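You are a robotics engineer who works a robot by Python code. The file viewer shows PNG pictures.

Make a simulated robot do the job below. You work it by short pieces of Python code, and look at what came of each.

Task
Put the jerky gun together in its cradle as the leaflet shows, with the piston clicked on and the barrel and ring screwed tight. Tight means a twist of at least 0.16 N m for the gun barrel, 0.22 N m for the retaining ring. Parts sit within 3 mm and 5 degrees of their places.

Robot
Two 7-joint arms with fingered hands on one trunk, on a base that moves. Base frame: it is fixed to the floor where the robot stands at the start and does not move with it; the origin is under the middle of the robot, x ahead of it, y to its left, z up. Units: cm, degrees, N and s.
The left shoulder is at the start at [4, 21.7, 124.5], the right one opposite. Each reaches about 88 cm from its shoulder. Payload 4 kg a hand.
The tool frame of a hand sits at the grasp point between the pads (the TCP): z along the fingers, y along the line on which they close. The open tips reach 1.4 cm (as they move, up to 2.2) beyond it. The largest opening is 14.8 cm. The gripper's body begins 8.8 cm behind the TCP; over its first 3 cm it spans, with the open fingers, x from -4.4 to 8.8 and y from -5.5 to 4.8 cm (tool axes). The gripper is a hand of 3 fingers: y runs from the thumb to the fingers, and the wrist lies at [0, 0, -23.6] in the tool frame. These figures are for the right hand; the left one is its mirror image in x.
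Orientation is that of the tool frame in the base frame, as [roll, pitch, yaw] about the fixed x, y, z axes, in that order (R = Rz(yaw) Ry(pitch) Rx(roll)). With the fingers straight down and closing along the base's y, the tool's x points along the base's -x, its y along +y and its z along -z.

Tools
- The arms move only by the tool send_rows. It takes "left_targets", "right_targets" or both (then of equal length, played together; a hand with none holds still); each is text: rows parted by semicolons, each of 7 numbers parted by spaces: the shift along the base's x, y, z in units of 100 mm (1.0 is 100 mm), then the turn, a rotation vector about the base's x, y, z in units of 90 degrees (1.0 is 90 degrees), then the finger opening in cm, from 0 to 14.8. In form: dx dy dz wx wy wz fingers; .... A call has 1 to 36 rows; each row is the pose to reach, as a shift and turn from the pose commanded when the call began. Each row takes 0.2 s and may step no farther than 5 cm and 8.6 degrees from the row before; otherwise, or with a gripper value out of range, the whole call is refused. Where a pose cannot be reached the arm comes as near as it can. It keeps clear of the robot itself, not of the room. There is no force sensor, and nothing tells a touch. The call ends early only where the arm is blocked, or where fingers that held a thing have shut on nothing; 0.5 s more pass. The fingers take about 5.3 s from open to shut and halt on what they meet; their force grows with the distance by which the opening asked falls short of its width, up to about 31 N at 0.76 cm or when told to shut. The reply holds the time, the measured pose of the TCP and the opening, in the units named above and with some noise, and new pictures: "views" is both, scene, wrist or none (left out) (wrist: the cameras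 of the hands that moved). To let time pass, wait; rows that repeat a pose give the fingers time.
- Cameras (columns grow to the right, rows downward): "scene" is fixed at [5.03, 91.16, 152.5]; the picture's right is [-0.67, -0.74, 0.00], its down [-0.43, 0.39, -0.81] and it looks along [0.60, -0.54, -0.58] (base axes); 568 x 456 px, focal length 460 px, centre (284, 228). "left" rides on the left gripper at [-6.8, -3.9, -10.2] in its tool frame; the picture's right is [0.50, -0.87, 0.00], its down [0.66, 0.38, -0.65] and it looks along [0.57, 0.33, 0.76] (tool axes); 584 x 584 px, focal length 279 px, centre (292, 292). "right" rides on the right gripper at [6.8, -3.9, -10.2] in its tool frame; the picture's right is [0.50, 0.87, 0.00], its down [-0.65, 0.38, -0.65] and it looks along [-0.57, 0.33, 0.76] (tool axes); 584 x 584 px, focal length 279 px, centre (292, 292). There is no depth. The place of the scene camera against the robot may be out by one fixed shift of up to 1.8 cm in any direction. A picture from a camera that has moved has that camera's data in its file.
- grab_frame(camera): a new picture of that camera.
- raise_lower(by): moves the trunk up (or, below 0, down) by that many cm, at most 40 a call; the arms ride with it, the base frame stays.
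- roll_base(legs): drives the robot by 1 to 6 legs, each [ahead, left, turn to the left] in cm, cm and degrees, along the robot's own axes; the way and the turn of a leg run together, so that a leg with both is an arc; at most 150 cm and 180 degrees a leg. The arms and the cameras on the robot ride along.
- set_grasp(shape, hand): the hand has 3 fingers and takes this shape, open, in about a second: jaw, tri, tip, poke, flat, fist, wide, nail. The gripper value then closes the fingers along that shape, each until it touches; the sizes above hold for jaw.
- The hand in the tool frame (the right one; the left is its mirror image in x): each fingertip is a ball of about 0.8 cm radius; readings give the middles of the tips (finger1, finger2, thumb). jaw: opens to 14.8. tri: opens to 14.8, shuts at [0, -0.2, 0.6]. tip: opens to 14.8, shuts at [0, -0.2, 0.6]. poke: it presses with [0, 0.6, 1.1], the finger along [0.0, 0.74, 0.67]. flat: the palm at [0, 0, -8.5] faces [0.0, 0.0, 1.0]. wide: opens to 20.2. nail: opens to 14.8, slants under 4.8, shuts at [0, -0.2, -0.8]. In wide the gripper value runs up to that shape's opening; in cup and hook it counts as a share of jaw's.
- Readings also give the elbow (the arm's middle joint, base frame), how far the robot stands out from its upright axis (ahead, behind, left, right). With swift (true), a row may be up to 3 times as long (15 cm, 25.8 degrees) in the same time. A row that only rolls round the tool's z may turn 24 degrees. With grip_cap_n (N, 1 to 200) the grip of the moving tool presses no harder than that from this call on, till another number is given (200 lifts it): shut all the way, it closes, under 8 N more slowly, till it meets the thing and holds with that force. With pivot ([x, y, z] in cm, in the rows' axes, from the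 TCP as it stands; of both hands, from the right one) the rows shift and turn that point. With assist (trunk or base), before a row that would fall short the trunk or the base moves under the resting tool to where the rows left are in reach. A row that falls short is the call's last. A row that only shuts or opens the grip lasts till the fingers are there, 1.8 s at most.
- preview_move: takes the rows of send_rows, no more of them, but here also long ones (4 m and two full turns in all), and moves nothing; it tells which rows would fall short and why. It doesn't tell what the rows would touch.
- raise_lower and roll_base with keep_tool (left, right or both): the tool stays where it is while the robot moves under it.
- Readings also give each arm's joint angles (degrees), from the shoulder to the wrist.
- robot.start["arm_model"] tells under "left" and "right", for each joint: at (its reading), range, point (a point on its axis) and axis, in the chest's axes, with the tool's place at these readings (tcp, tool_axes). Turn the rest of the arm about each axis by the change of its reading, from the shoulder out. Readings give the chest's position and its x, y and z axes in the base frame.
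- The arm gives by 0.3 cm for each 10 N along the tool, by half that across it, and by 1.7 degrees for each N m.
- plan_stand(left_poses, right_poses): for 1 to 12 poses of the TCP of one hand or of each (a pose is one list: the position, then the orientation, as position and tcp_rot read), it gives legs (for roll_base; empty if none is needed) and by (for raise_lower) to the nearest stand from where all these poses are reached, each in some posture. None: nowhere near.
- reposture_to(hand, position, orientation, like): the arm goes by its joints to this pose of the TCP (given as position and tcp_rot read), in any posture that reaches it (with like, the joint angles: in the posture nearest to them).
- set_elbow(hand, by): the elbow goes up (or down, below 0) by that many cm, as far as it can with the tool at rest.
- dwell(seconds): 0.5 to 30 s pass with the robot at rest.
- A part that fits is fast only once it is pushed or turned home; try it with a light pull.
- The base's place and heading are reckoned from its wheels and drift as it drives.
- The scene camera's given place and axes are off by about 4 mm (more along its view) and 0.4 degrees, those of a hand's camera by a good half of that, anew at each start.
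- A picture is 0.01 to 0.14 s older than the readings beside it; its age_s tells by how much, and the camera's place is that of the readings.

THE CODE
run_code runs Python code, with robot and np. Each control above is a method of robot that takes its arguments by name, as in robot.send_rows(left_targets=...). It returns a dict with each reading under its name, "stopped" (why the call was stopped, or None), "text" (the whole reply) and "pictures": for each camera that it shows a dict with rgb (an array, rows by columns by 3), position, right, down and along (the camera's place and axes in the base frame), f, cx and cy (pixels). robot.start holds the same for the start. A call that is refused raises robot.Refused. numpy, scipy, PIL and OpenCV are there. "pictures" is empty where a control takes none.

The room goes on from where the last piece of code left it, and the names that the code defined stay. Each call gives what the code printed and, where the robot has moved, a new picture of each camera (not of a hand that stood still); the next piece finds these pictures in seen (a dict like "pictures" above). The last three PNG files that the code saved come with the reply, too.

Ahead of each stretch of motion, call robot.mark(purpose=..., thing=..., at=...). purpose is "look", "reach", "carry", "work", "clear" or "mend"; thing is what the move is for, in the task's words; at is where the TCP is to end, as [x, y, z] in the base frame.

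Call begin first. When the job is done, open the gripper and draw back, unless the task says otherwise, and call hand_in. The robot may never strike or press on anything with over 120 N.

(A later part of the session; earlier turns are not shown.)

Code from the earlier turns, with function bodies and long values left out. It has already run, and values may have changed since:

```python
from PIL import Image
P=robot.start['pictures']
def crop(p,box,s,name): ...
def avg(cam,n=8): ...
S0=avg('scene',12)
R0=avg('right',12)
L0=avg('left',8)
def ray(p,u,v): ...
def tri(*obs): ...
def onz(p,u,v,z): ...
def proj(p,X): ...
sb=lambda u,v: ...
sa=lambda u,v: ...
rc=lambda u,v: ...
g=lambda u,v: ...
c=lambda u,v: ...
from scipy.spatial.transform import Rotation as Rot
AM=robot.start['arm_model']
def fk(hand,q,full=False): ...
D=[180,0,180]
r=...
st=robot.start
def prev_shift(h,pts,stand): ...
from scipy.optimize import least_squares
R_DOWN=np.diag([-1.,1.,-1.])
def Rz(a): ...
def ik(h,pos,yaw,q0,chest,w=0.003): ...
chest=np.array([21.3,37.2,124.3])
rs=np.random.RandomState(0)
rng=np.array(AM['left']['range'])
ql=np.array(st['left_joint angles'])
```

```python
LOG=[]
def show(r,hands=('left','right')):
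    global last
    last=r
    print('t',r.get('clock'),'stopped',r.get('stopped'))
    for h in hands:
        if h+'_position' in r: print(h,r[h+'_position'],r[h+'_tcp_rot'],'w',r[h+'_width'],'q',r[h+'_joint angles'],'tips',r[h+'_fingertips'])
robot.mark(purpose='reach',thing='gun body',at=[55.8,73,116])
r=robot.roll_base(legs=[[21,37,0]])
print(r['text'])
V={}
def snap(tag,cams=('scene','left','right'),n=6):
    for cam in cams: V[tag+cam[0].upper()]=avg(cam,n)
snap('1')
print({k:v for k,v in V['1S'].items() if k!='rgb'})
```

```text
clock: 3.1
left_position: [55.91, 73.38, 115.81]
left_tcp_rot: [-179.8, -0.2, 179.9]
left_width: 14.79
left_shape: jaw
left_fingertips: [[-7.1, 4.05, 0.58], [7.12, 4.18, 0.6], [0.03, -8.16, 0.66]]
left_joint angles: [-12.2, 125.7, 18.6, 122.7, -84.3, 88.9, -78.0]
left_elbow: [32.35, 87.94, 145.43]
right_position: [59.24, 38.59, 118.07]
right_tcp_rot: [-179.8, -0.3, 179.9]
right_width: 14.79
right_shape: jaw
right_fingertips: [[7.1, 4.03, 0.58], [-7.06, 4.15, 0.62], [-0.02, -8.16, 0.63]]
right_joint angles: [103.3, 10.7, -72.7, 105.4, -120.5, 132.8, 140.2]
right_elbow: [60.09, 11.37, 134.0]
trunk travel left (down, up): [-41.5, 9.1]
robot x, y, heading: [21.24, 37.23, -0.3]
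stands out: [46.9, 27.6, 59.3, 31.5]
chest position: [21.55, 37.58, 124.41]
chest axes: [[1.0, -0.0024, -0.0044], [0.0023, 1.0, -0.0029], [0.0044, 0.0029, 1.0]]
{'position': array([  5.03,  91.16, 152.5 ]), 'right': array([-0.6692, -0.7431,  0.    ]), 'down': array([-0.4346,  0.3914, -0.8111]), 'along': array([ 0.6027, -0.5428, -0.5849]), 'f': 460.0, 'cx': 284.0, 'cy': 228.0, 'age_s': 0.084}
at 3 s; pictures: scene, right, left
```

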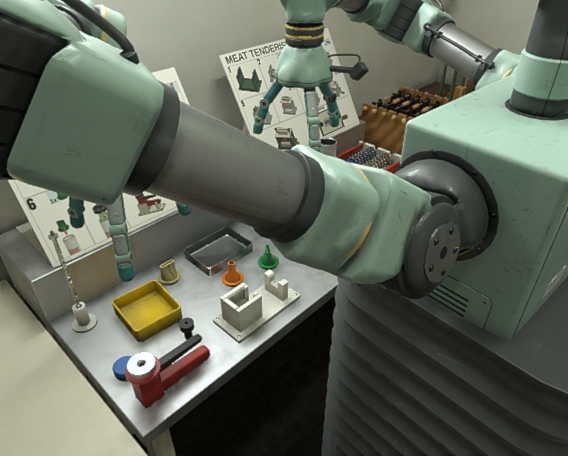

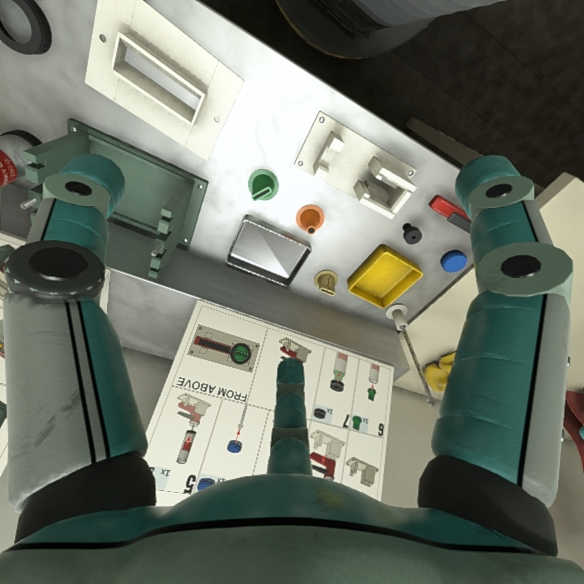

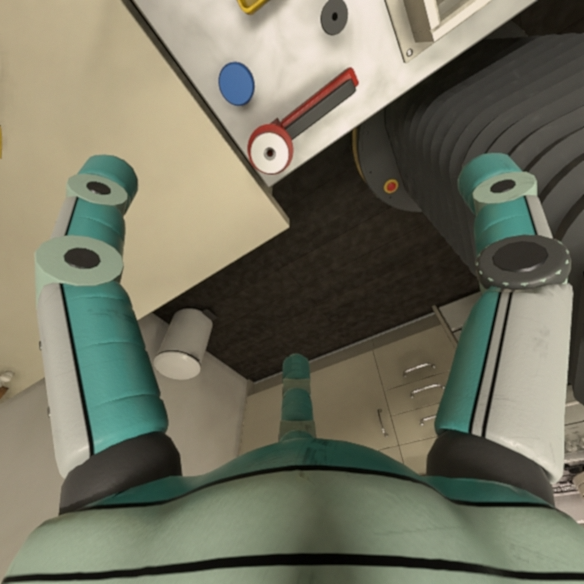

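```python
crop(V['1R'],(240,100,480,310),5,'a.png')
crop(V['1L'],(205,0,445,190),5,'b.png')
im=Image.fromarray(V['1R']['rgb'].astype(np.uint8)).crop((150,290,450,510)).rotate(180).resize((1350,990),Image.LANCZOS);im.save('c.png')
```

```text
at 3 s; pictures: a.png, b.png, c.png
```

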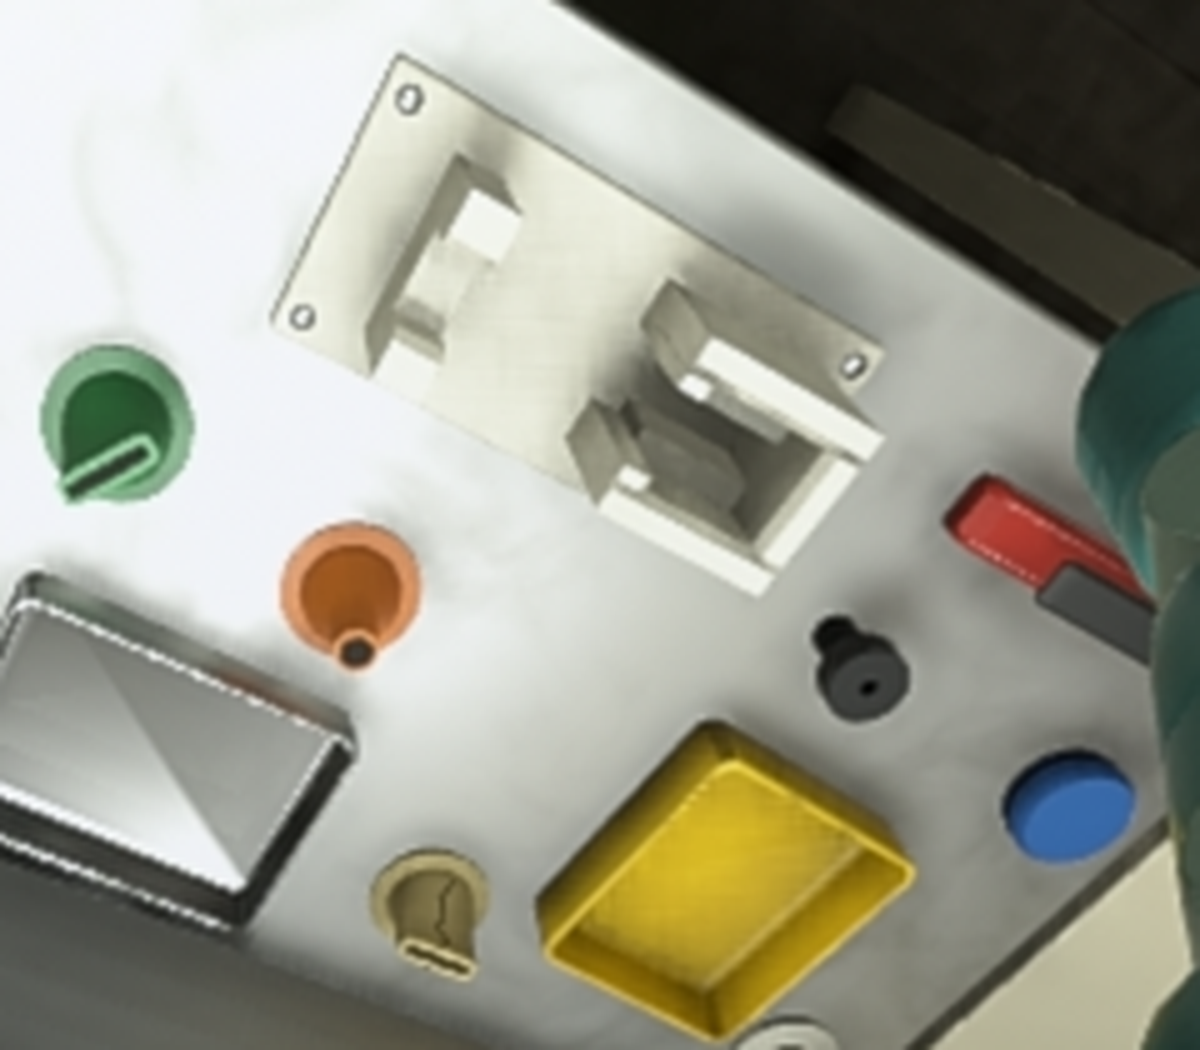

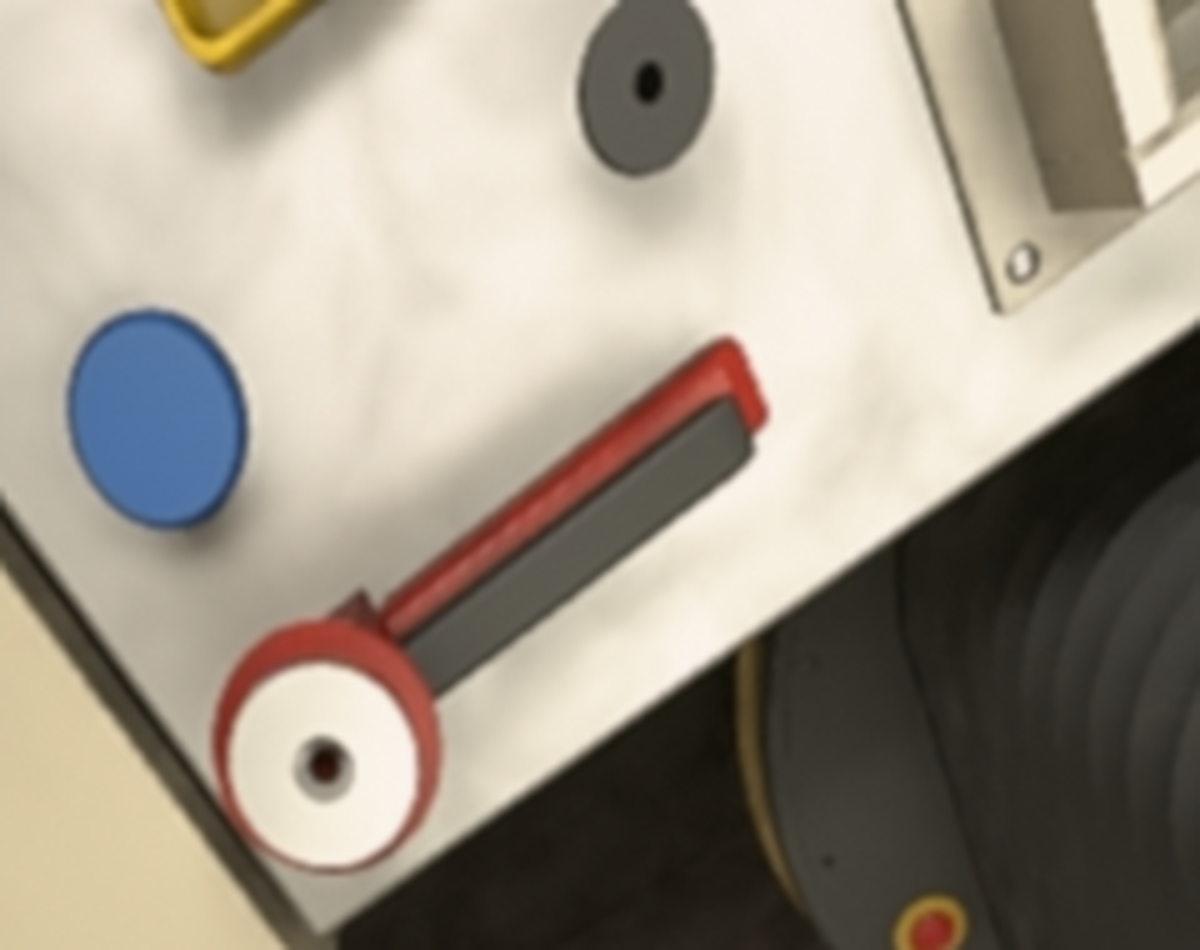

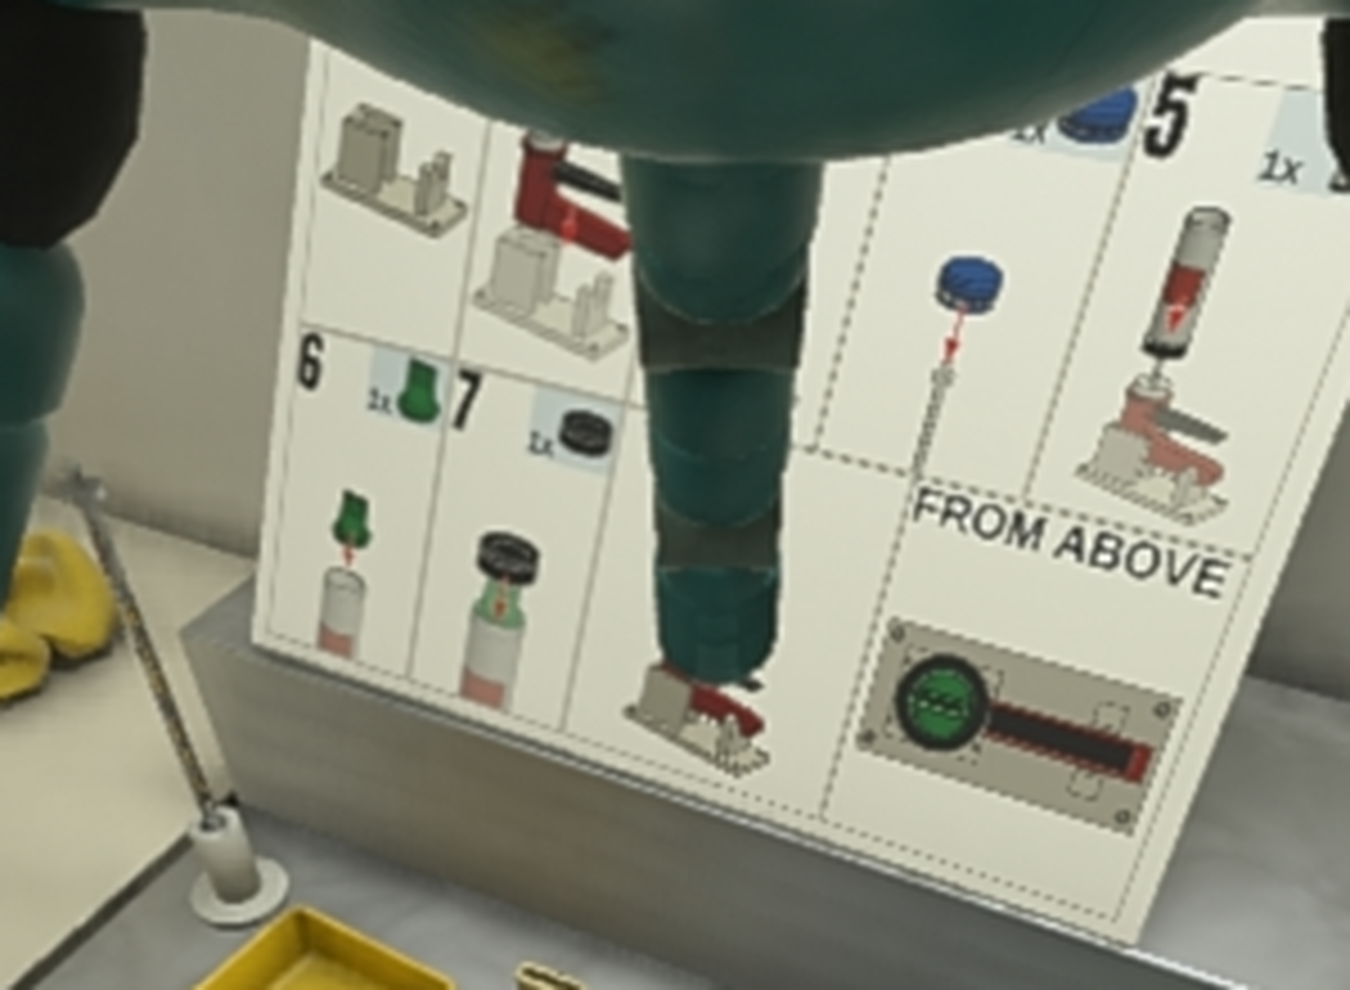

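```python
r1=lambda u,v:(V['1R'],240+u/5,100+v/5)
l1=lambda u,v:(V['1L'],205+u/5,v/5)
r1c=lambda u,v:(V['1R'],450-u/4.5,510-v/4.5)
def T(n,*o):
    print(n,*tri(*o), ('| hands only',*tri(*[q for q in o if q[0]['f']<400])) if sum(q[0]['f']<400 for q in o)>1 and len(o)>2 else '')
T('screwA',c(340,1016),r1(853,365),l1(1023,262))
T('screwB',c(903,593),r1(409,100))
T('screwC',r1(302,317),rc(870,382))
T('knob',g(776,205),r1(869,688),l1(648,82))
T('piston',r1(1072,813),l1(156,419))
T('spig',g(373,569),l1(324,768))
T('wall NL',c(338,770),r1(886,440),l1(1144,208))
T('wall FL',c(152,630),r1(759,597))
T('wall FR',c(385,477),r1(596,507))
T('wall NR',c(570,610),r1(712,338))
T('orange',c(266,274),r1(356,652))
T('green',c(630,140),r1(108,469))
T('trig end',g(900,325),r1(1053,579),l1(742,420))
T('rod tip',(S0,35+150/9,220+100/9),r1c(73,470))
T('rod collar',(S0,35+163/9,220+145/9),r1c(84,489))
T('rod stand top',(S0,35+392/9,220+772/9),r1c(216,822))
print(onz(*l1(324,768),90.9),onz(*l1(228,762),90.9),onz(*l1(420,768),90.9),onz(*l1(213,740),89.7),onz(*l1(441,752),89.7))
```

```text
screwA [55.56 57.59 83.31] [0.15, 0.16, 0.06] ('| hands only', array([55.63, 57.64, 83.4 ]), [0.09, 0.09])
screwB [56.55 41.66 83.59] [0.11, 0.11] 
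screwC [63.21 42.2  82.68] [0.06, 0.06] 
knob [62.76 64.35 86.33] [0.05, 0.17, 0.14] ('| hands only', array([62.76, 64.31, 86.45]), [0.15, 0.15])
piston [63.39 76.64 84.17] [0.14, 0.14] 
spig [56.04 76.27 90.88] [0.12, 0.12] 
wall NL [56.14 56.88 89.12] [0.23, 0.2, 0.11] ('| hands only', array([56.22, 56.98, 89.17]), [0.11, 0.11])
wall FL [61.54 57.14 89.07] [0.13, 0.13] 
wall FR [61.81 51.12 89.15] [0.06, 0.06] 
wall NR [56.52 50.8  89.11] [0.18, 0.18] 
orange [69.85 48.13 87.73] [0.03, 0.03] 
green [68.69 38.7  87.13] [0.04, 0.04] 
trig end [56.82 65.02 88.19] [0.11, 0.14, 0.04] ('| hands only', array([56.87, 64.99, 88.38]), [0.05, 0.05])
rod tip [ 80.    77.94 105.06] [0.21, 0.21] 
rod collar [ 80.11  78.01 104.09] [0.07, 0.07] 
rod stand top [80.06 78.04 87.05] [0.02, 0.02] 
[56.   76.16 90.9 ] [57.22 78.01 90.9 ] [54.88 74.23 90.9 ] [57.61 78.32 89.7 ] [54.66 73.78 89.7 ]
at 3 s; pictures: none, as the robot has not moved
```

```python
robot.mark(purpose='reach',thing='gun body',at=[56.0,76.2,89.3])
r=robot.reposture_to(hand='left',position=[56.0,76.2,100.0],orientation=[180,0,-116],like=[120,78,-115,124,-118,110,-16])
show(r); print(r['left_elbow'],r['chest position'],r['robot x, y, heading'])
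snap('2')
```

```text
t 8.7 stopped None
left [55.98, 76.17, 99.96] [-179.9, -0.3, -116.0] w 14.79 q [109.6, 79.3, -113.6, 126.6, -121.1, 101.4, -10.8] tips [[-7.1, 4.05, 0.58], [7.12, 4.18, 0.6], [0.03, -8.16, 0.66]]
right [59.21, 38.32, 118.02] [-179.9, -0.2, 179.8] w 14.79 q [103.2, 10.8, -72.5, 105.5, -120.7, 133.0, 140.2] tips [[7.1, 4.03, 0.58], [-7.06, 4.15, 0.62], [-0.02, -8.16, 0.63]]
[34.43, 93.78, 126.44] [21.34, 37.38, 124.37] [21.23, 37.22, -0.3]
at 9 s; pictures: scene, left
```

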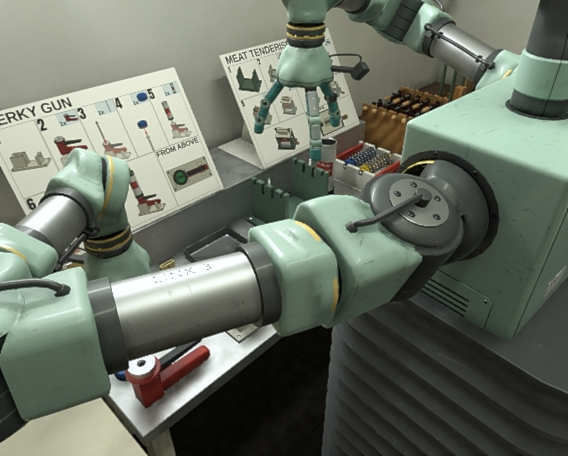

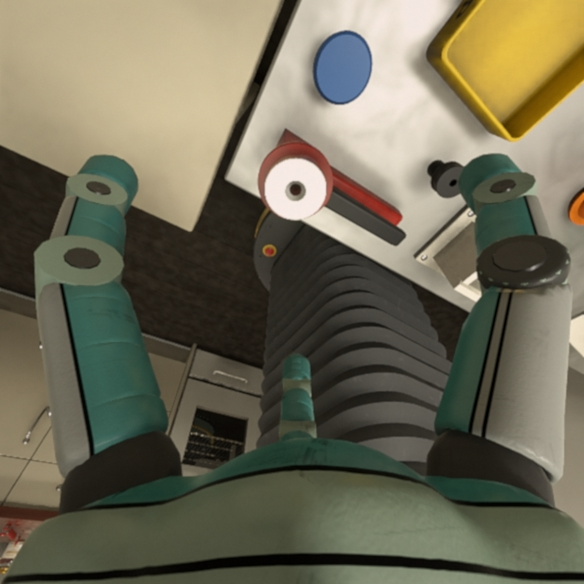

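```python
from scipy import ndimage as ndi
from PIL import ImageDraw
def edges_circle(p,C,rad,angs=None,w=3.0,sign=0,wts=None,minstr=6):
    if angs is None: angs=np.arange(0,360,6)
    out=[]
    img=np.asarray(p['rgb'],float)
    for a in np.radians(angs):
        e=np.array([np.cos(a),np.sin(a),0]);t=np.array([-np.sin(a),np.cos(a),0])
        u=proj(p,np.array(C)+rad*e);tt=proj(p,np.array(C)+rad*e+.01*t)-u;tt/=np.linalg.norm(tt)
        n=np.array([tt[1],-tt[0]])
        if n@(u-proj(p,C))<0:n=-n
        q=edge1(img,u,n,w,sign,wts,minstr)
        if q is not None: out.append(q)
    return np.array(out)
def edge1(img,u,n,w,sign=0,wts=None,minstr=6):
    s=np.arange(-w-2,w+2.01,.1);xy=u[None]+s[:,None]*n[None]-.5
    if xy.min()<0 or xy[:,0].max()>img.shape[1]-1 or xy[:,1].max()>img.shape[0]-1: return None
    prof=np.stack([ndi.map_coordinates(img[...,k],[xy[:,1],xy[:,0]],order=1) for k in range(3)],1)
    d=ndi.gaussian_filter1d(prof,6,axis=0,order=1,mode='nearest')*10
    gq=np.linalg.norm(d,axis=1) if sign==0 else sign*(d@(np.array(wts) if wts is not None else np.ones(3)/1.73))
    gq=gq[20:-20];i=int(np.argmax(gq))
    if i in(0,len(gq)-1) or gq[i]<minstr: return None
    return u+s[20+i]*n
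def back(p,uv,z):
    uv=np.atleast_2d(uv)
    d=p['along'][None]+np.outer((uv[:,0]-p['cx'])/p['f'],p['right'])+np.outer((uv[:,1]-p['cy'])/p['f'],p['down'])
    return p['position']+d*((z-p['position'][2])/d[:,2])[:,None]
def fit_circle(p,pts,z,rad=None):
    X=back(p,pts,z)[:,:2];m=X.mean(0)
    f=lambda x:np.linalg.norm(X-x[:2],axis=1)-(x[2] if rad is None else rad)
    s=least_squares(f,[m[0],m[1],2.],loss='soft_l1',f_scale=.02)
    return s.x.round(3),round(float(np.median(np.abs(s.fun))),3),len(X)
def overlay(p,box,s,name,ptsets=(),lines=()):
    im=Image.fromarray(np.asarray(p['rgb']).astype(np.uint8)).crop(box);im=im.resize((int(im.width*s),int(im.height*s)),Image.LANCZOS)
    d=ImageDraw.Draw(im);cols=['lime','cyan','yellow','magenta','orange','blue']
    for k,ps in enumerate(ptsets):
        for u,v in ps:
            x,y=(u-box[0])*s,(v-box[1])*s;d.ellipse([x-1.5,y-1.5,x+1.5,y+1.5],fill=cols[k%6])
    for k,ps in enumerate(lines):
        d.line([((u-box[0])*s,(v-box[1])*s) for u,v in ps],fill=cols[k%6],width=1)
    im.save(name)
def circ(C,rad,n=60): 
    a=np.linspace(0,2*np.pi,n);return np.array(C)+rad*np.stack([np.cos(a),np.sin(a),0*a],1)
V['0S']=S0
CE={}
for k in ['0S','1L','2L']:
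    CE[k,'spig0']=edges_circle(V[k],[56,76.2,90.9],2.2,w=4 if k!='0S' else 2,sign=-1,wts=[0,.7,.7]);print(k,fit_circle(V[k],CE[k,'spig0'],90.9))
for k in ['1R','1L','2L']:
    CE[k,'pis0']=edges_circle(V[k],[63.4,76.64,84.2],2.2,w=4,sign=1);print(k,fit_circle(V[k],CE[k,'pis0'],84.2))
overlay(V['2L'],(245,115,425,255),7,'a.png',[CE['2L','spig0']])
overlay(V['2L'],(400,140,584,320),6,'b.png')
overlay(V['2R'],(280,100,470,250),7,'c.png')
```

```text
0S (array([56.08 , 76.431,  2.264]), 0.026, 60)
1L (array([55.976, 76.181,  2.179]), 0.011, 60)
2L (array([56.317, 76.192,  2.187]), 0.066, 26)
1R (array([63.52 , 76.439,  2.412]), 0.161, 53)
1L (array([63.138, 76.686,  2.17 ]), 0.016, 60)
2L (array([63.653, 76.831,  2.129]), 0.007, 36)
at 9 s; pictures: a.png, b.png, c.png
```

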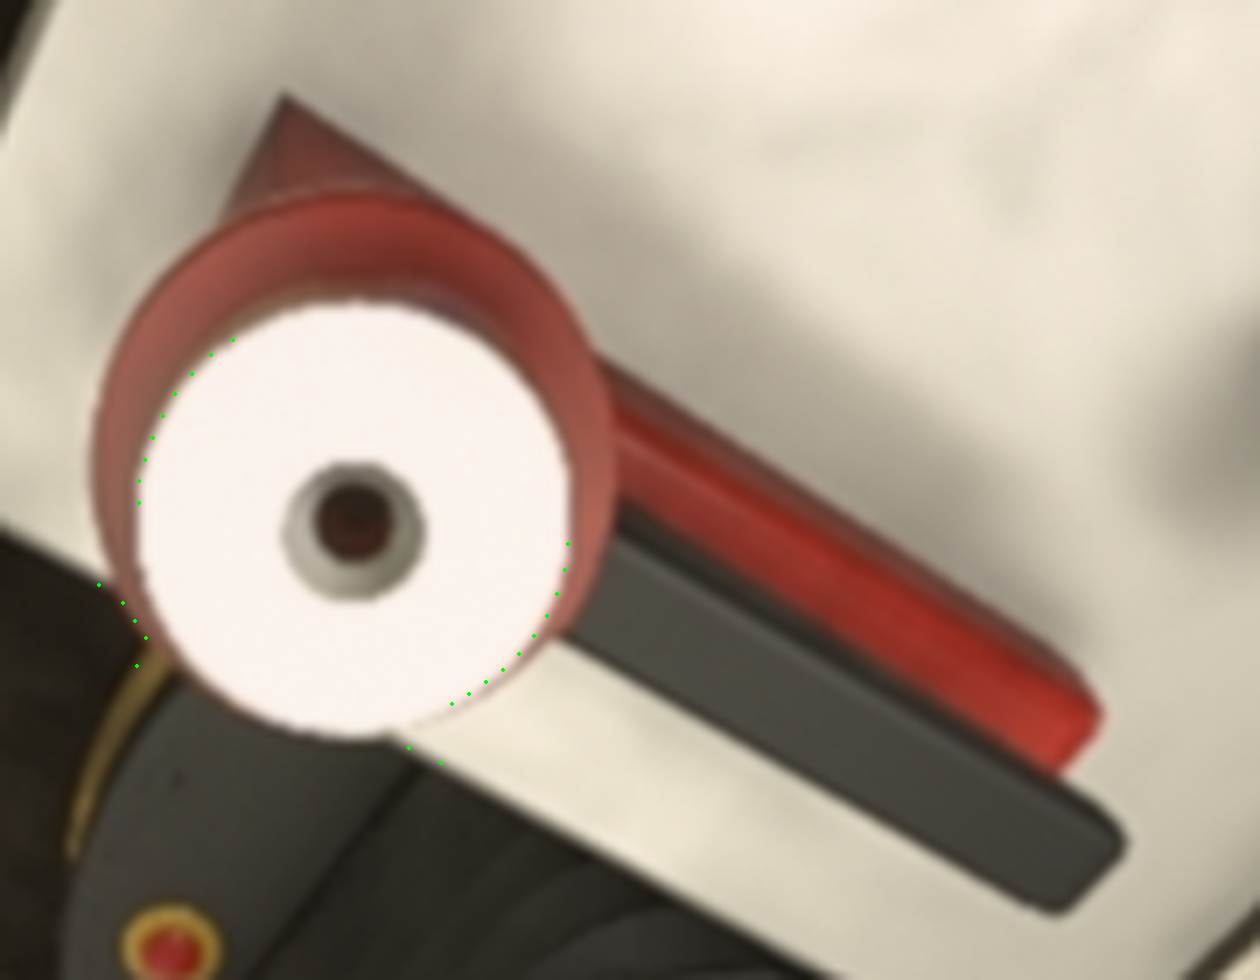

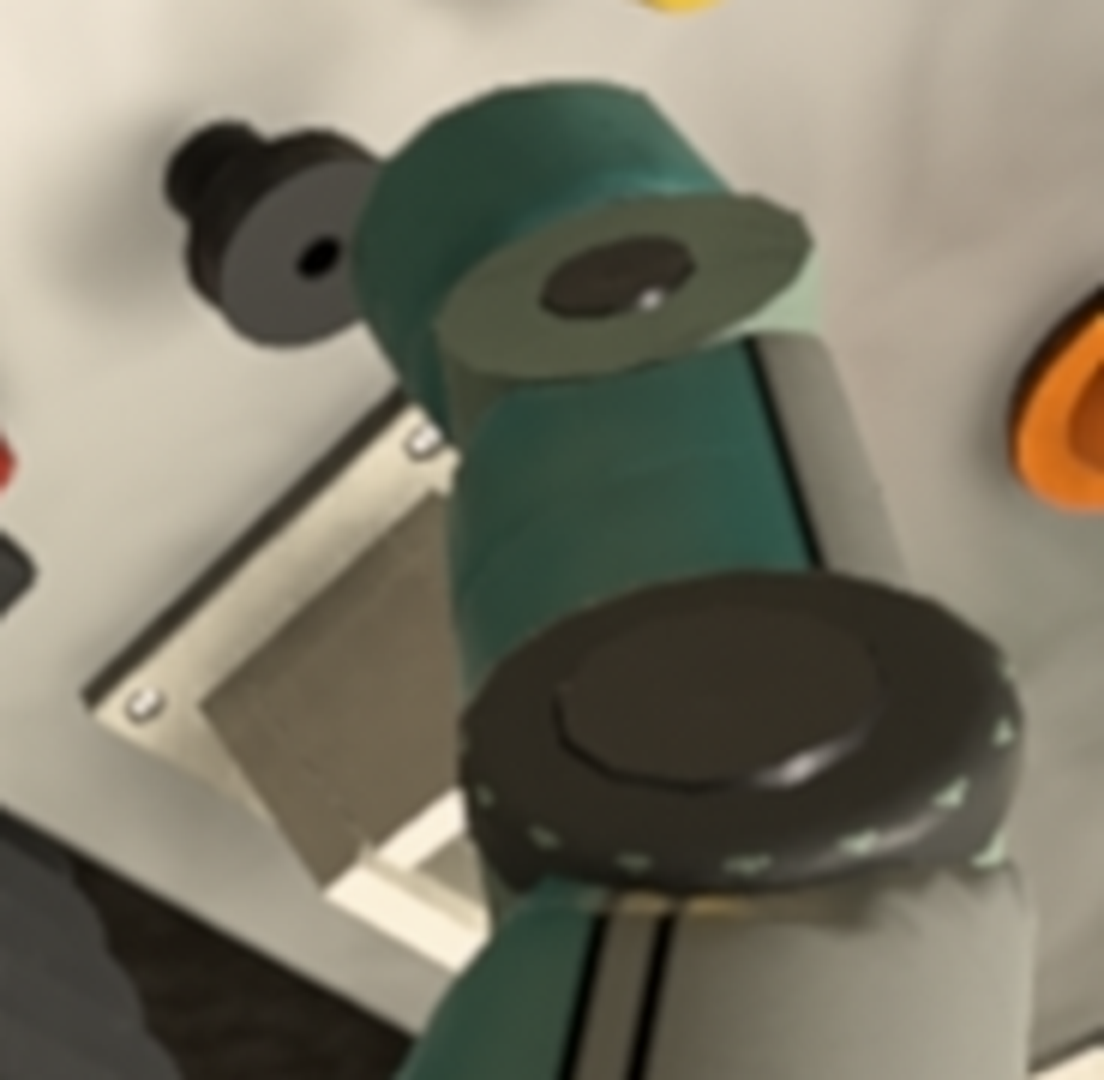

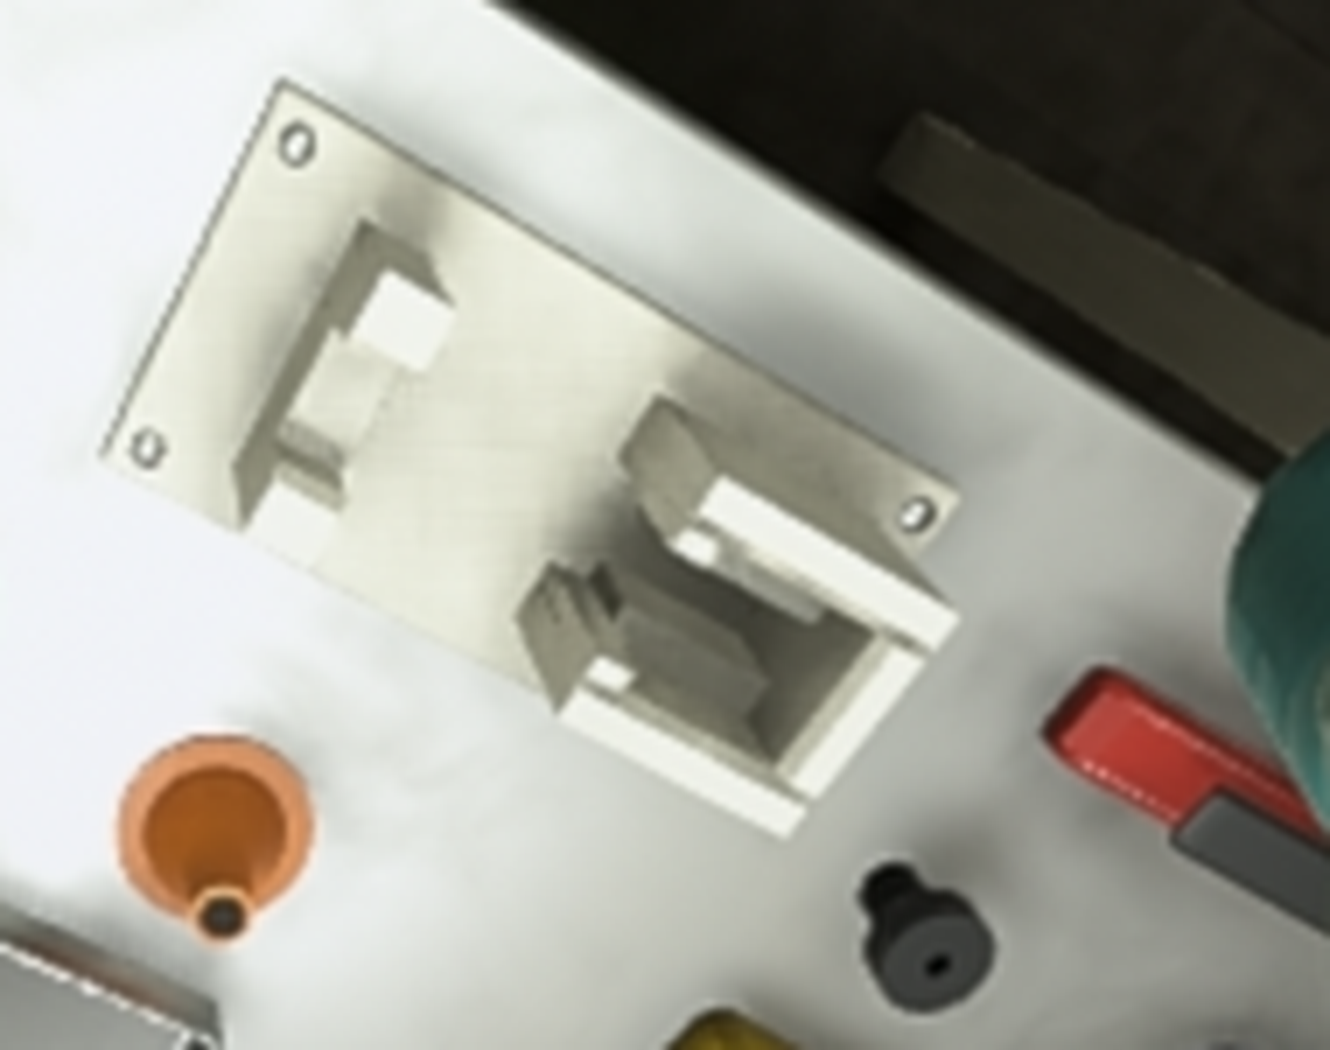

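```python
def Rt(r,h): return Rot.from_euler('xyz',r[h+'_tcp_rot'],degrees=True).as_matrix()
def Rc(p): return np.stack([p['right'],p['down'],p['along']],1)
for h,p in [('left',P['left']),('right',P['right'])]:
    print(h,Rt(st,h).T@(p['position']-st[h+'_position']),'\n',(Rt(st,h).T@Rc(p)).T.round(4))
for h,p in [('left',V['2L']),('right',V['2R'])]:
    print(h,Rt(last,h).T@(p['position']-last[h+'_position']),'\n',(Rt(last,h).T@Rc(p)).T.round(4))
for i in range(4):
    f=robot.grab_frame(camera='left');p=f['pictures']['left'];print(f.keys(),p['position'],p['along'])
for k,n in [('1L','a.png'),('1R','b.png')]:
    im=Image.fromarray((np.clip(V[k]['rgb']/255,0,1)**.7*255).astype(np.uint8));W=Image.new('RGB',(1500,1000))
    W.paste(im.crop((20,140,140,300)).resize((600,800),Image.LANCZOS),(0,0));W.paste(im.crop((450,140,570,300)).resize((600,800),Image.LANCZOS),(600,0));W.paste(im.crop((265,340,325,500)).resize((300,800),Image.LANCZOS),(1200,0));W.crop((0,0,1500,800)).save(n)
```

```text
left [ -6.85898349  -3.77800382 -10.10198656] 
 [[ 4.993e-01 -8.664e-01 -5.000e-04]
 [ 6.567e-01  3.789e-01 -6.522e-01]
 [ 5.651e-01  3.253e-01  7.581e-01]]
right [  6.89756498  -3.8        -10.0579768 ] 
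 [[ 0.4988  0.8667  0.0012]
 [-0.6548  0.3778 -0.6546]
 [-0.5677  0.3258  0.756 ]]
left [ -6.76915775  -3.92222735 -10.1187517 ] 
 [[ 5.007e-01 -8.656e-01 -5.000e-04]
 [ 6.557e-01  3.795e-01 -6.527e-01]
 [ 5.652e-01  3.265e-01  7.577e-01]]
right [  6.76222322  -3.8512592  -10.16975121] 
 [[ 0.5014  0.8652  0.0014]
 [-0.6539  0.3801 -0.6543]
 [-0.5665  0.3271  0.7563]]
dict_keys(['stopped', 'text', 'taken', 'pictures']) [ 62.48  80.59 110.05] [-0.5418 -0.369  -0.7553]
dict_keys(['stopped', 'text', 'taken', 'pictures']) [ 62.48  80.59 110.05] [-0.5418 -0.369  -0.7553]
dict_keys(['stopped', 'text', 'taken', 'pictures']) [ 62.48  80.59 110.05] [-0.5418 -0.369  -0.7553]
dict_keys(['stopped', 'text', 'taken', 'pictures']) [ 62.48  80.59 110.05] [-0.5418 -0.369  -0.7553]
at 9 s; pictures: a.png, b.png
```

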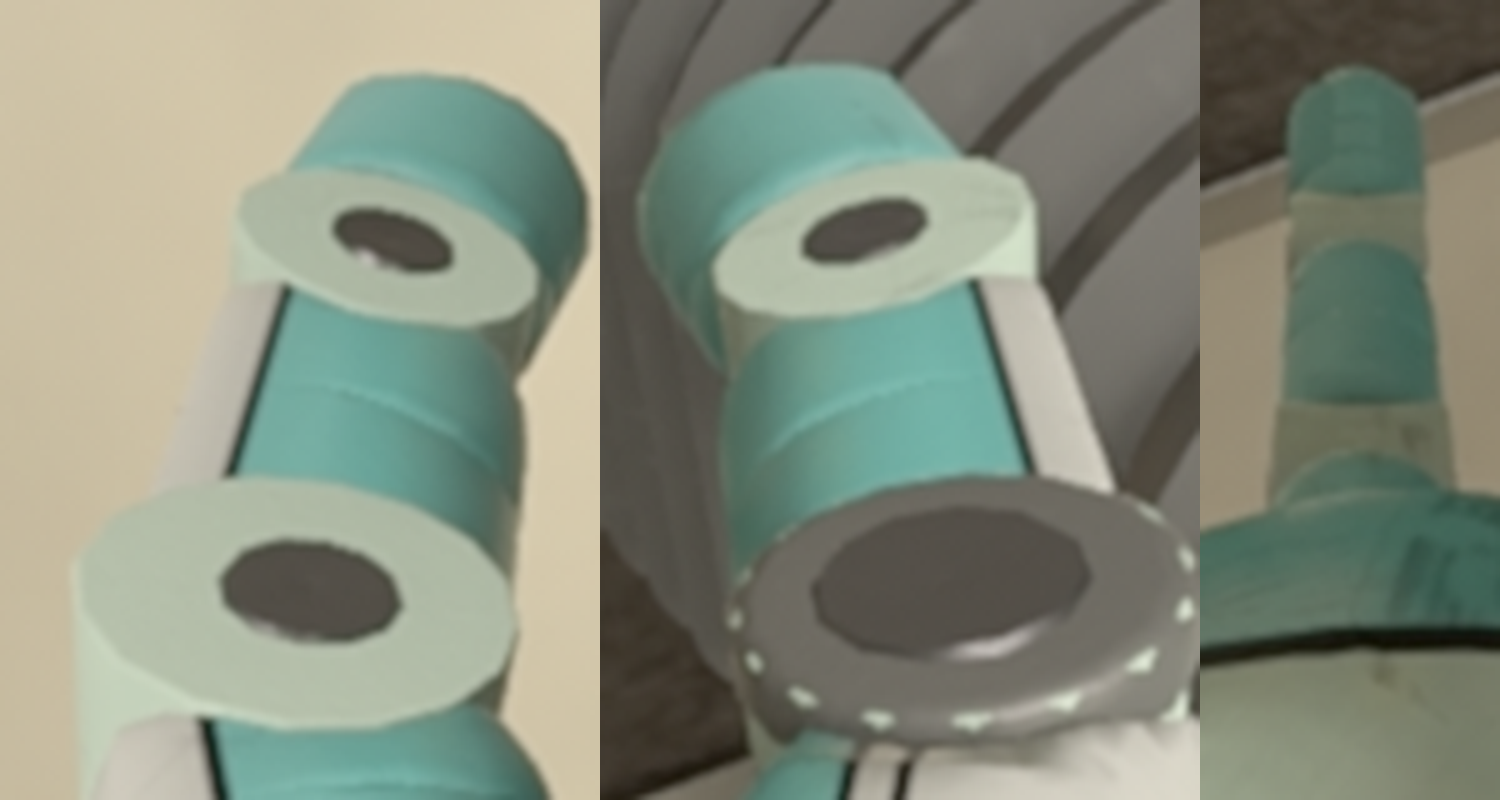

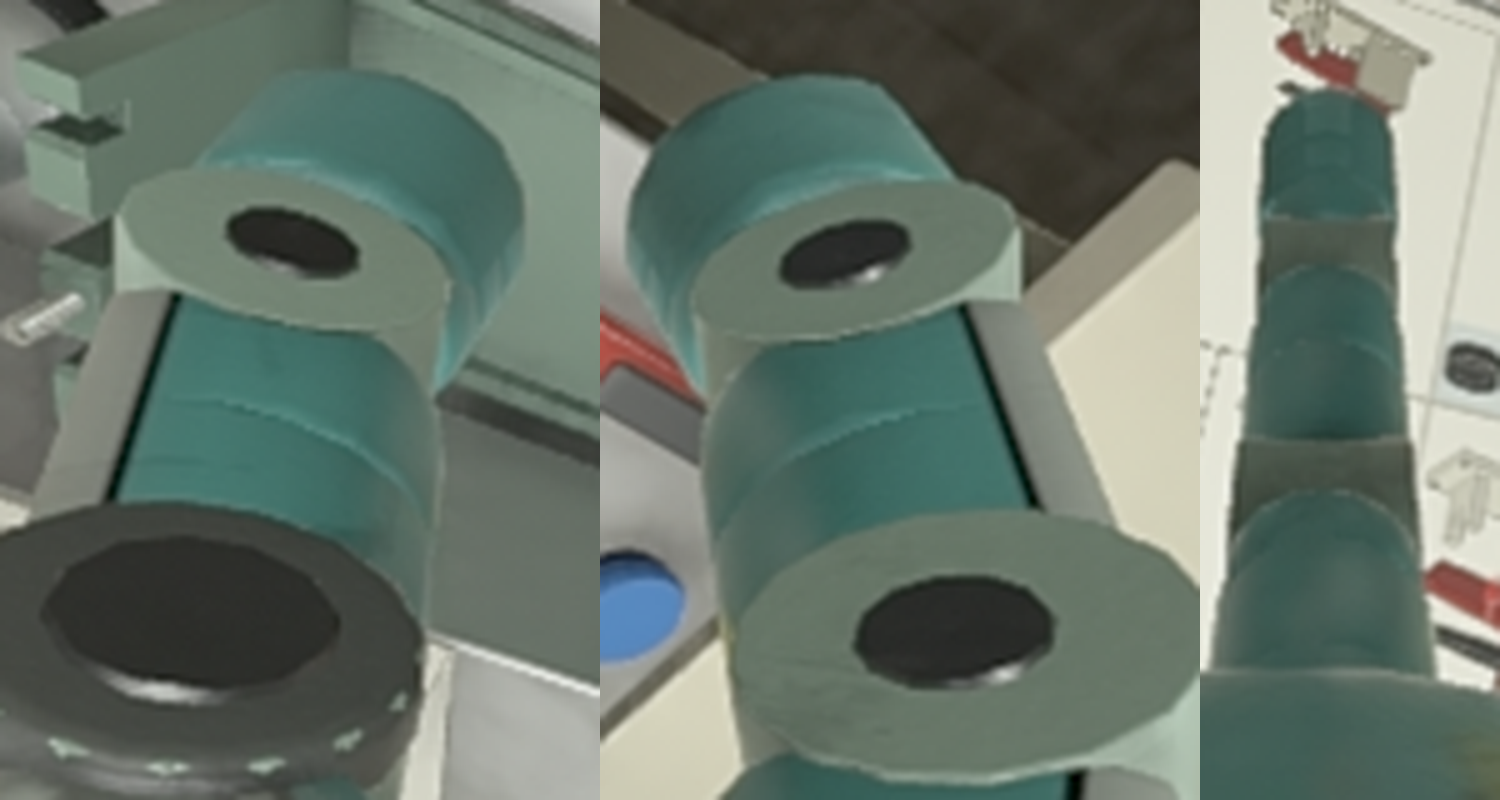

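```python
a_=np.arccos(0.757);ca,sa_=np.cos(a_),np.sin(a_);c30,s30=np.cos(np.pi/6),.5
MR={'left':np.array([[s30,-c30,0],[ca*c30,ca*s30,-sa_],[sa_*c30,sa_*s30,ca]]).T,'right':np.array([[s30,c30,0],[-ca*c30,ca*s30,-sa_],[-sa_*c30,sa_*s30,ca]]).T}
MP={'left':np.array([-6.79,-3.92,-10.16]),'right':np.array([6.79,-3.92,-10.16])}
def toolpose(p,h):
    U,_,Vt=np.linalg.svd(Rc(p)@MR[h].T);R=U@Vt
    return p['position']-R@MP[h],R
V['0R']=R0;V['0L']=L0
OBS=[]
def key(p): return [k for k in V if V[k] is p][0]
def add(n,*o):
    for p,u,v in o: OBS.append((n,p if isinstance(p,str) else key(p),u,v))
l2=lambda u,v:('2L',400+u/6,140+v/6); l2a=lambda u,v:('2L',245+u/7,115+v/7); r2=lambda u,v:('2R',280+u/7,100+v/7)
add('screwA',c(340,1016),r1(853,365),l1(1023,262),l2(145,704),r2(917,514),rc(1155,398),(L0,53,59.4))
add('screwB',c(903,593),r1(409,100),r2(297,144),rc(945,313))
add('screwC',r1(302,317),r2(147,449),rc(870,382))
add('screwD',c(126,841),l2(424,441))
add('knob',g(776,205),r1(869,688),l1(648,82),l2(318,257),r2(938,965))
add('spig0',g(373,569),l1(324,768),l2a(354,532))
add('wNL',c(338,770),r1(886,440),l1(1144,208),l2(325,893),r2(962,620),(L0,16,49.6))
add('wNLb',c(356,968),l1(1054,211),l2(200,706),(L0,52.4,49.6))
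add('wFL',c(152,630),r1(759,597),r2(787,840))
add('wFR',c(385,477),r1(596,507),r2(557,714))
add('wNR',c(570,610),r1(712,338),r2(720,476))
add('orange',c(266,274),r1(356,652),r2(222,916),rc(885,532))
add('green',c(630,140),r1(108,469),rc(773,468))
add('rodcol',(S0,35+163/9,220+145/9),r1c(84,489))
add('rodst',(S0,35+392/9,220+772/9),r1c(216,822))
add('lid1',sb(686,853),rc(510,96));add('lid2',sb(450,698),rc(385,247));add('ring',sb(623,622),rc(279,179));add('barrel',sb(332,152),rc(108,586));add('gscrew',sb(334,610),rc(321,329),('1R',75.5,126.5))
for k,C in [('1L',[63.14,76.69,84.2]),('2L',[63.65,76.83,84.2])]:
    e=edges_circle(V[k],C,2.15,w=3,sign=1);f=fit_circle(V[k],e,84.2);print(f);add('pis0',(k,*proj(V[k],[f[0][0],f[0][1],84.2])))
add('pis0',r1(1072,813))
FO={'left':dict(hubA=(20+394/5,140+240/5),hubB=(450+265/5,140+231/5),lnA=(20+288/5,140+287/5),lnB=(450+378/5,140+280/5),f0=(265+155/5,340+66/5),f1=(265+157/5,340+195/5),f2=(265+161/5,340+403/5)),
    'right':dict(hubA=(20+293/5,140+242/5),hubB=(450+245/5,140+255/5),lnA=(20+178/5,140+295/5),lnB=(450+366/5,140+306/5),f0=(265+127/5,340+88/5),f1=(265+128/5,340+217/5),f2=(265+124/5,340+440/5))}
FA={'left':dict(A=150.3,B=-89.8,F=30.4),'right':dict(A=-90.2,B=29.7,F=149.6)}
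def adj(p,x):
    R=Rc(p);q=dict(p);q['position']=p['position']+R@x[:3];R2=R@Rot.from_rotvec(np.radians(x[3:6])).as_matrix()
    q['right'],q['down'],q['along']=R2.T;return q
def toolcam(h): return dict(position=MP[h],right=MR[h][:,0],down=MR[h][:,1],along=MR[h][:,2],f=279.1,cx=292,cy=292)
def BA(verbose=True):
    global CAL,PT,VD
    names=sorted({o[0] for o in OBS});views=sorted({o[1] for o in OBS if o[1][-1]!='S'})
    X0=np.array([tri(*[(V[k],u,v) for n,k,u,v in OBS if n==m])[0] for m in names])
    F0=np.array([8.2,.9,-1.9, 8.2,.9,-3, 7.7,1.2,7.4,-1.5,6.5,-4.5]);Fs=np.array([1,.15,1,1,.2,1,.3,.3,.6,1,1,1])
    nv=len(views)
    def un(x): return dict(L=x[:6],R=x[6:12],S=x[12:18]),x[18:21],x[21:33],x[33:33+6*nv].reshape(-1,6),x[33+6*nv:].reshape(-1,3)
    def f(x):
        cal,b,F,vd,X=un(x);res=[]
        cams={k:adj(V[k],cal[k[-1]]+(vd[views.index(k)] if k in views else 0)) for k in {o[1] for o in OBS}}
        for n,k,u,v in OBS:
            Y=X[names.index(n)]
            if k in('0L','0R'): Y=Rz(b[2])@(Y-[21,37,0])+[21+b[0],37+b[1],0]
            res+=list((proj(cams[k],Y)-[u,v])/.4)
        for h in FO:
            tc=adj(toolcam(h),cal[h[0].upper()])
            for nm,uv in FO[h].items():
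                if nm[0]=='f':
                    i=6+2*int(nm[1]);Y=Rz(FA[h]['F'])@[F[i],0,F[i+1]]
                else:
                    i=0 if nm[0]=='h' else 3;Y=Rz(FA[h][nm[-1]])@[F[i],F[i+1]*(1 if nm[-1]=='A' else -1),F[i+2]]
                res+=list((proj(tc,Y)-uv)/(1.2 if nm[0]=='l' else .5))
        pr=np.r_[[.2]*3,[.25]*3]
        return np.r_[res,cal['L']/pr,cal['R']/pr,cal['S']/[1,1,1.2,.4,.4,.4],b/[.5,.5,.5],(F-F0)/Fs,(vd/[.03,.03,.03,.04,.04,.04]).ravel()]
    s=least_squares(f,np.r_[np.zeros(21),F0,np.zeros(6*nv),X0.ravel()],loss='soft_l1',f_scale=2)
    CAL,b,F,vd,X=un(s.x);PT=dict(zip(names,X));VD=dict(zip(views,vd))
    sd=np.sqrt(np.diag(np.linalg.pinv(s.jac.T@s.jac)))
    print('cost',s.cost,len(s.fun),len(s.x),{k:v.round(2) for k,v in CAL.items()},'sd',sd[:12].round(2),'base',b.round(2),'F',F.round(2))
    if verbose:
        for n,x,e in zip(names,X,un(sd)[4]): print(n,x.round(2),e.round(2))
    rr=s.fun[:2*len(OBS)].reshape(-1,2)*.4
    print('big',[(o[0],o[1],q.round(1)) for o,q in zip(OBS,rr) if np.abs(q).max()>.8]);print('fing',s.fun[2*len(OBS):2*len(OBS)+28].round(1))
def C_(k): return adj(V[k],CAL[k[-1]])
BA()
print(toolpose(V['2L'],'left'))
```

```text
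(array([63.139, 76.684,  2.171]), 0.016, 60)
(array([63.665, 76.832,  2.117]), 0.014, 60)
cost 39.73679716163604 233 132 {'L': array([-0.23,  0.14, -0.24,  0.11, -0.24,  0.21]), 'R': array([ 0.15, -0.1 ,  0.1 , -0.06, -0.16, -0.48]), 'S': array([-1.28,  0.35,  1.15, -0.09,  0.64,  0.2 ])} sd [0.03 0.11 0.12 0.12 0.11 0.08 0.03 0.11 0.12 0.11 0.13 0.08] base [-0.09 -0.57  0.27] F [ 7.81  0.9  -1.68  7.96  0.86 -2.54  7.63  1.21  7.39 -0.88  6.22 -3.99]
barrel [82.22  5.7  97.86] [0.21 0.18 0.23]
green [68.95 38.68 86.5 ] [0.09 0.1  0.21]
gscrew [74.99 11.95 83.07] [0.14 0.18 0.26]
knob [62.92 64.36 85.92] [0.06 0.06 0.18]
lid1 [56.75 13.47 82.38] [0.14 0.16 0.24]
lid2 [68.5  12.54 82.45] [0.16 0.16 0.25]
orange [70.02 48.19 87.16] [0.09 0.08 0.2 ]
pis0 [63.57 76.96 83.38] [0.07 0.06 0.23]
ring [66.03  5.55 83.88] [0.17 0.17 0.27]
rodcol [ 79.72  77.85 103.9 ] [0.12 0.11 0.19]
rodst [79.8  77.81 86.98] [0.14 0.12 0.23]
screwA [55.72 57.62 82.93] [0.05 0.07 0.18]
screwB [56.74 41.66 82.9 ] [0.06 0.09 0.2 ]
screwC [63.16 42.07 82.83] [0.08 0.1  0.26]
screwD [62.03 58.09 83.01] [0.07 0.12 0.21]
spig0 [56.29 76.4  90.74] [0.05 0.05 0.19]
wFL [61.64 57.25 88.67] [0.06 0.08 0.19]
wFR [61.95 51.21 88.63] [0.06 0.08 0.19]
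wNL [56.27 56.9  88.7 ] [0.05 0.07 0.17]
wNLb [56.28 56.8  83.05] [0.05 0.07 0.18]
wNR [56.68 50.91 88.58] [0.05 0.08 0.19]
big [('screwA', '0R', array([-0.9,  0.5])), ('gscrew', '0R', array([ 0.7, -0.8]))]
fing [ 0.3 -1.6 -0.   1.2  0.1 -0.5  0.1  0.4 -0.   0.6 -0.1 -0.3  0.3  0.5
  0.2  1.6  0.5 -1.2 -0.7  0.4 -0.6 -0.3  0.9 -0.6 -0.3  0.3 -0.4 -0.5]
(array([55.97979636, 76.15691614, 99.9113995 ]), array([[-4.39082737e-01, -8.98446581e-01,  3.03025182e-04],
       [-8.98434691e-01,  4.39075137e-01, -5.30382326e-03],
       [ 4.63215105e-03, -2.60106557e-03, -9.99985889e-01]]))
at 9 s; pictures: none, as the robot has not moved
```

```python
def box3(C,yaw,x0,x1,y0,y1,z0,z1):
    R=Rz(yaw);q=[[x0,y0],[x1,y0],[x1,y1],[x0,y1],[x0,y0]]
    L=[[[*a,z] for a in q] for z in(z0,z1)]+[[[*a,z0],[*a,z1]] for a in q[:4]]
    return [np.array(l)@R.T+[C[0],C[1],0] for l in L]
B=PT['spig0']
print('body corner',tri((C_('2L'),245+284/7,115+92/7),(C_('0S'),100+322/9,300+878/9)))
for z in [82.2]:
    print([onz(C_(k),u,v,z) for k,u,v in [('2L',245+284/7,115+92/7),('1L',205+362/5,590/5),('0S',100+418/9,300+975/9),('0S',100+585/9,300+855/9)]])
def line_fit(p,a,b,z,w=2.5,sign=0):
    a,b=np.array(a,float),np.array(b,float);t=(b-a)/np.linalg.norm(b-a);n=np.array([t[1],-t[0]])
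    pts=[edge1(np.asarray(p['rgb'],float),a+(b-a)*s,n,w,sign) for s in np.linspace(0,1,25)];pts=np.array([q for q in pts if q is not None])
    X=back(p,pts,z)[:,:2];m=X.mean(0);d=np.linalg.svd(X-m)[2][0]
    return m.round(3),round((np.degrees(np.arctan2(d[1],d[0]))+45)%90-45,2),round(float(np.std((X-m)@[d[1],-d[0]])),3),len(pts)
print('trig edge',line_fit(C_('2L'),l2a(580,650)[1:],l2a(1020,900)[1:],88),line_fit(C_('1L'),l1(450,688)[1:],l1(730,475)[1:],88))
print('handle edge',line_fit(C_('2L'),l2a(620,368)[1:],l2a(1030,635)[1:],84),line_fit(C_('1L'),l1(395,595)[1:],l1(700,350)[1:],84))
mod=[circ([B[0],B[1],B[2]],2.2),circ([B[0],B[1],B[2]-1.2],2.7),circ([B[0],B[1],B[2]-1.6],2.7)]+box3(B,4,-1.6,1.6,-2,2,82.2,82.21)[:1]
overlay(V['2L'],(245,115,425,255),7,'a.png',lines=[proj(C_('2L'),m) for m in mod])
overlay(S0,(100,320,220,420),10,'b.png',lines=[proj(C_('0S'),m) for m in mod])
W=np.mean([PT[k] for k in['wFL','wFR','wNL','wNR']],0);print(W)
mod=box3(W,3.7,-2.68,2.68,-3.02,3.02,82.9,88.65)[:2]+box3(W,3.7,-1.65,1.65,-2.05,2.05,85,88.2)[:2]
overlay(V['2R'],(340,140,440,235),12,'c.png',lines=[proj(C_('2R'),m) for m in mod])
```

```text
body corner (array([57.78, 78.36, 81.87]), [0.07, 0.07])
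[array([57.83, 78.32, 82.2 ]), array([57.8 , 74.71, 82.2 ]), array([54.49, 78.17, 82.2 ]), array([54.62, 74.57, 82.2 ])]
trig edge (array([56.001, 69.311]), np.float64(3.88), 0.003, 25) (array([55.818, 69.4  ]), np.float64(3.76), 0.008, 25)
handle edge (array([58.111, 69.76 ]), np.float64(3.42), 0.005, 25) (array([57.831, 69.291]), np.float64(3.31), 0.006, 25)
[59.13546838 54.06637771 88.64511568]
at 9 s; pictures: a.png, b.png, c.png
```

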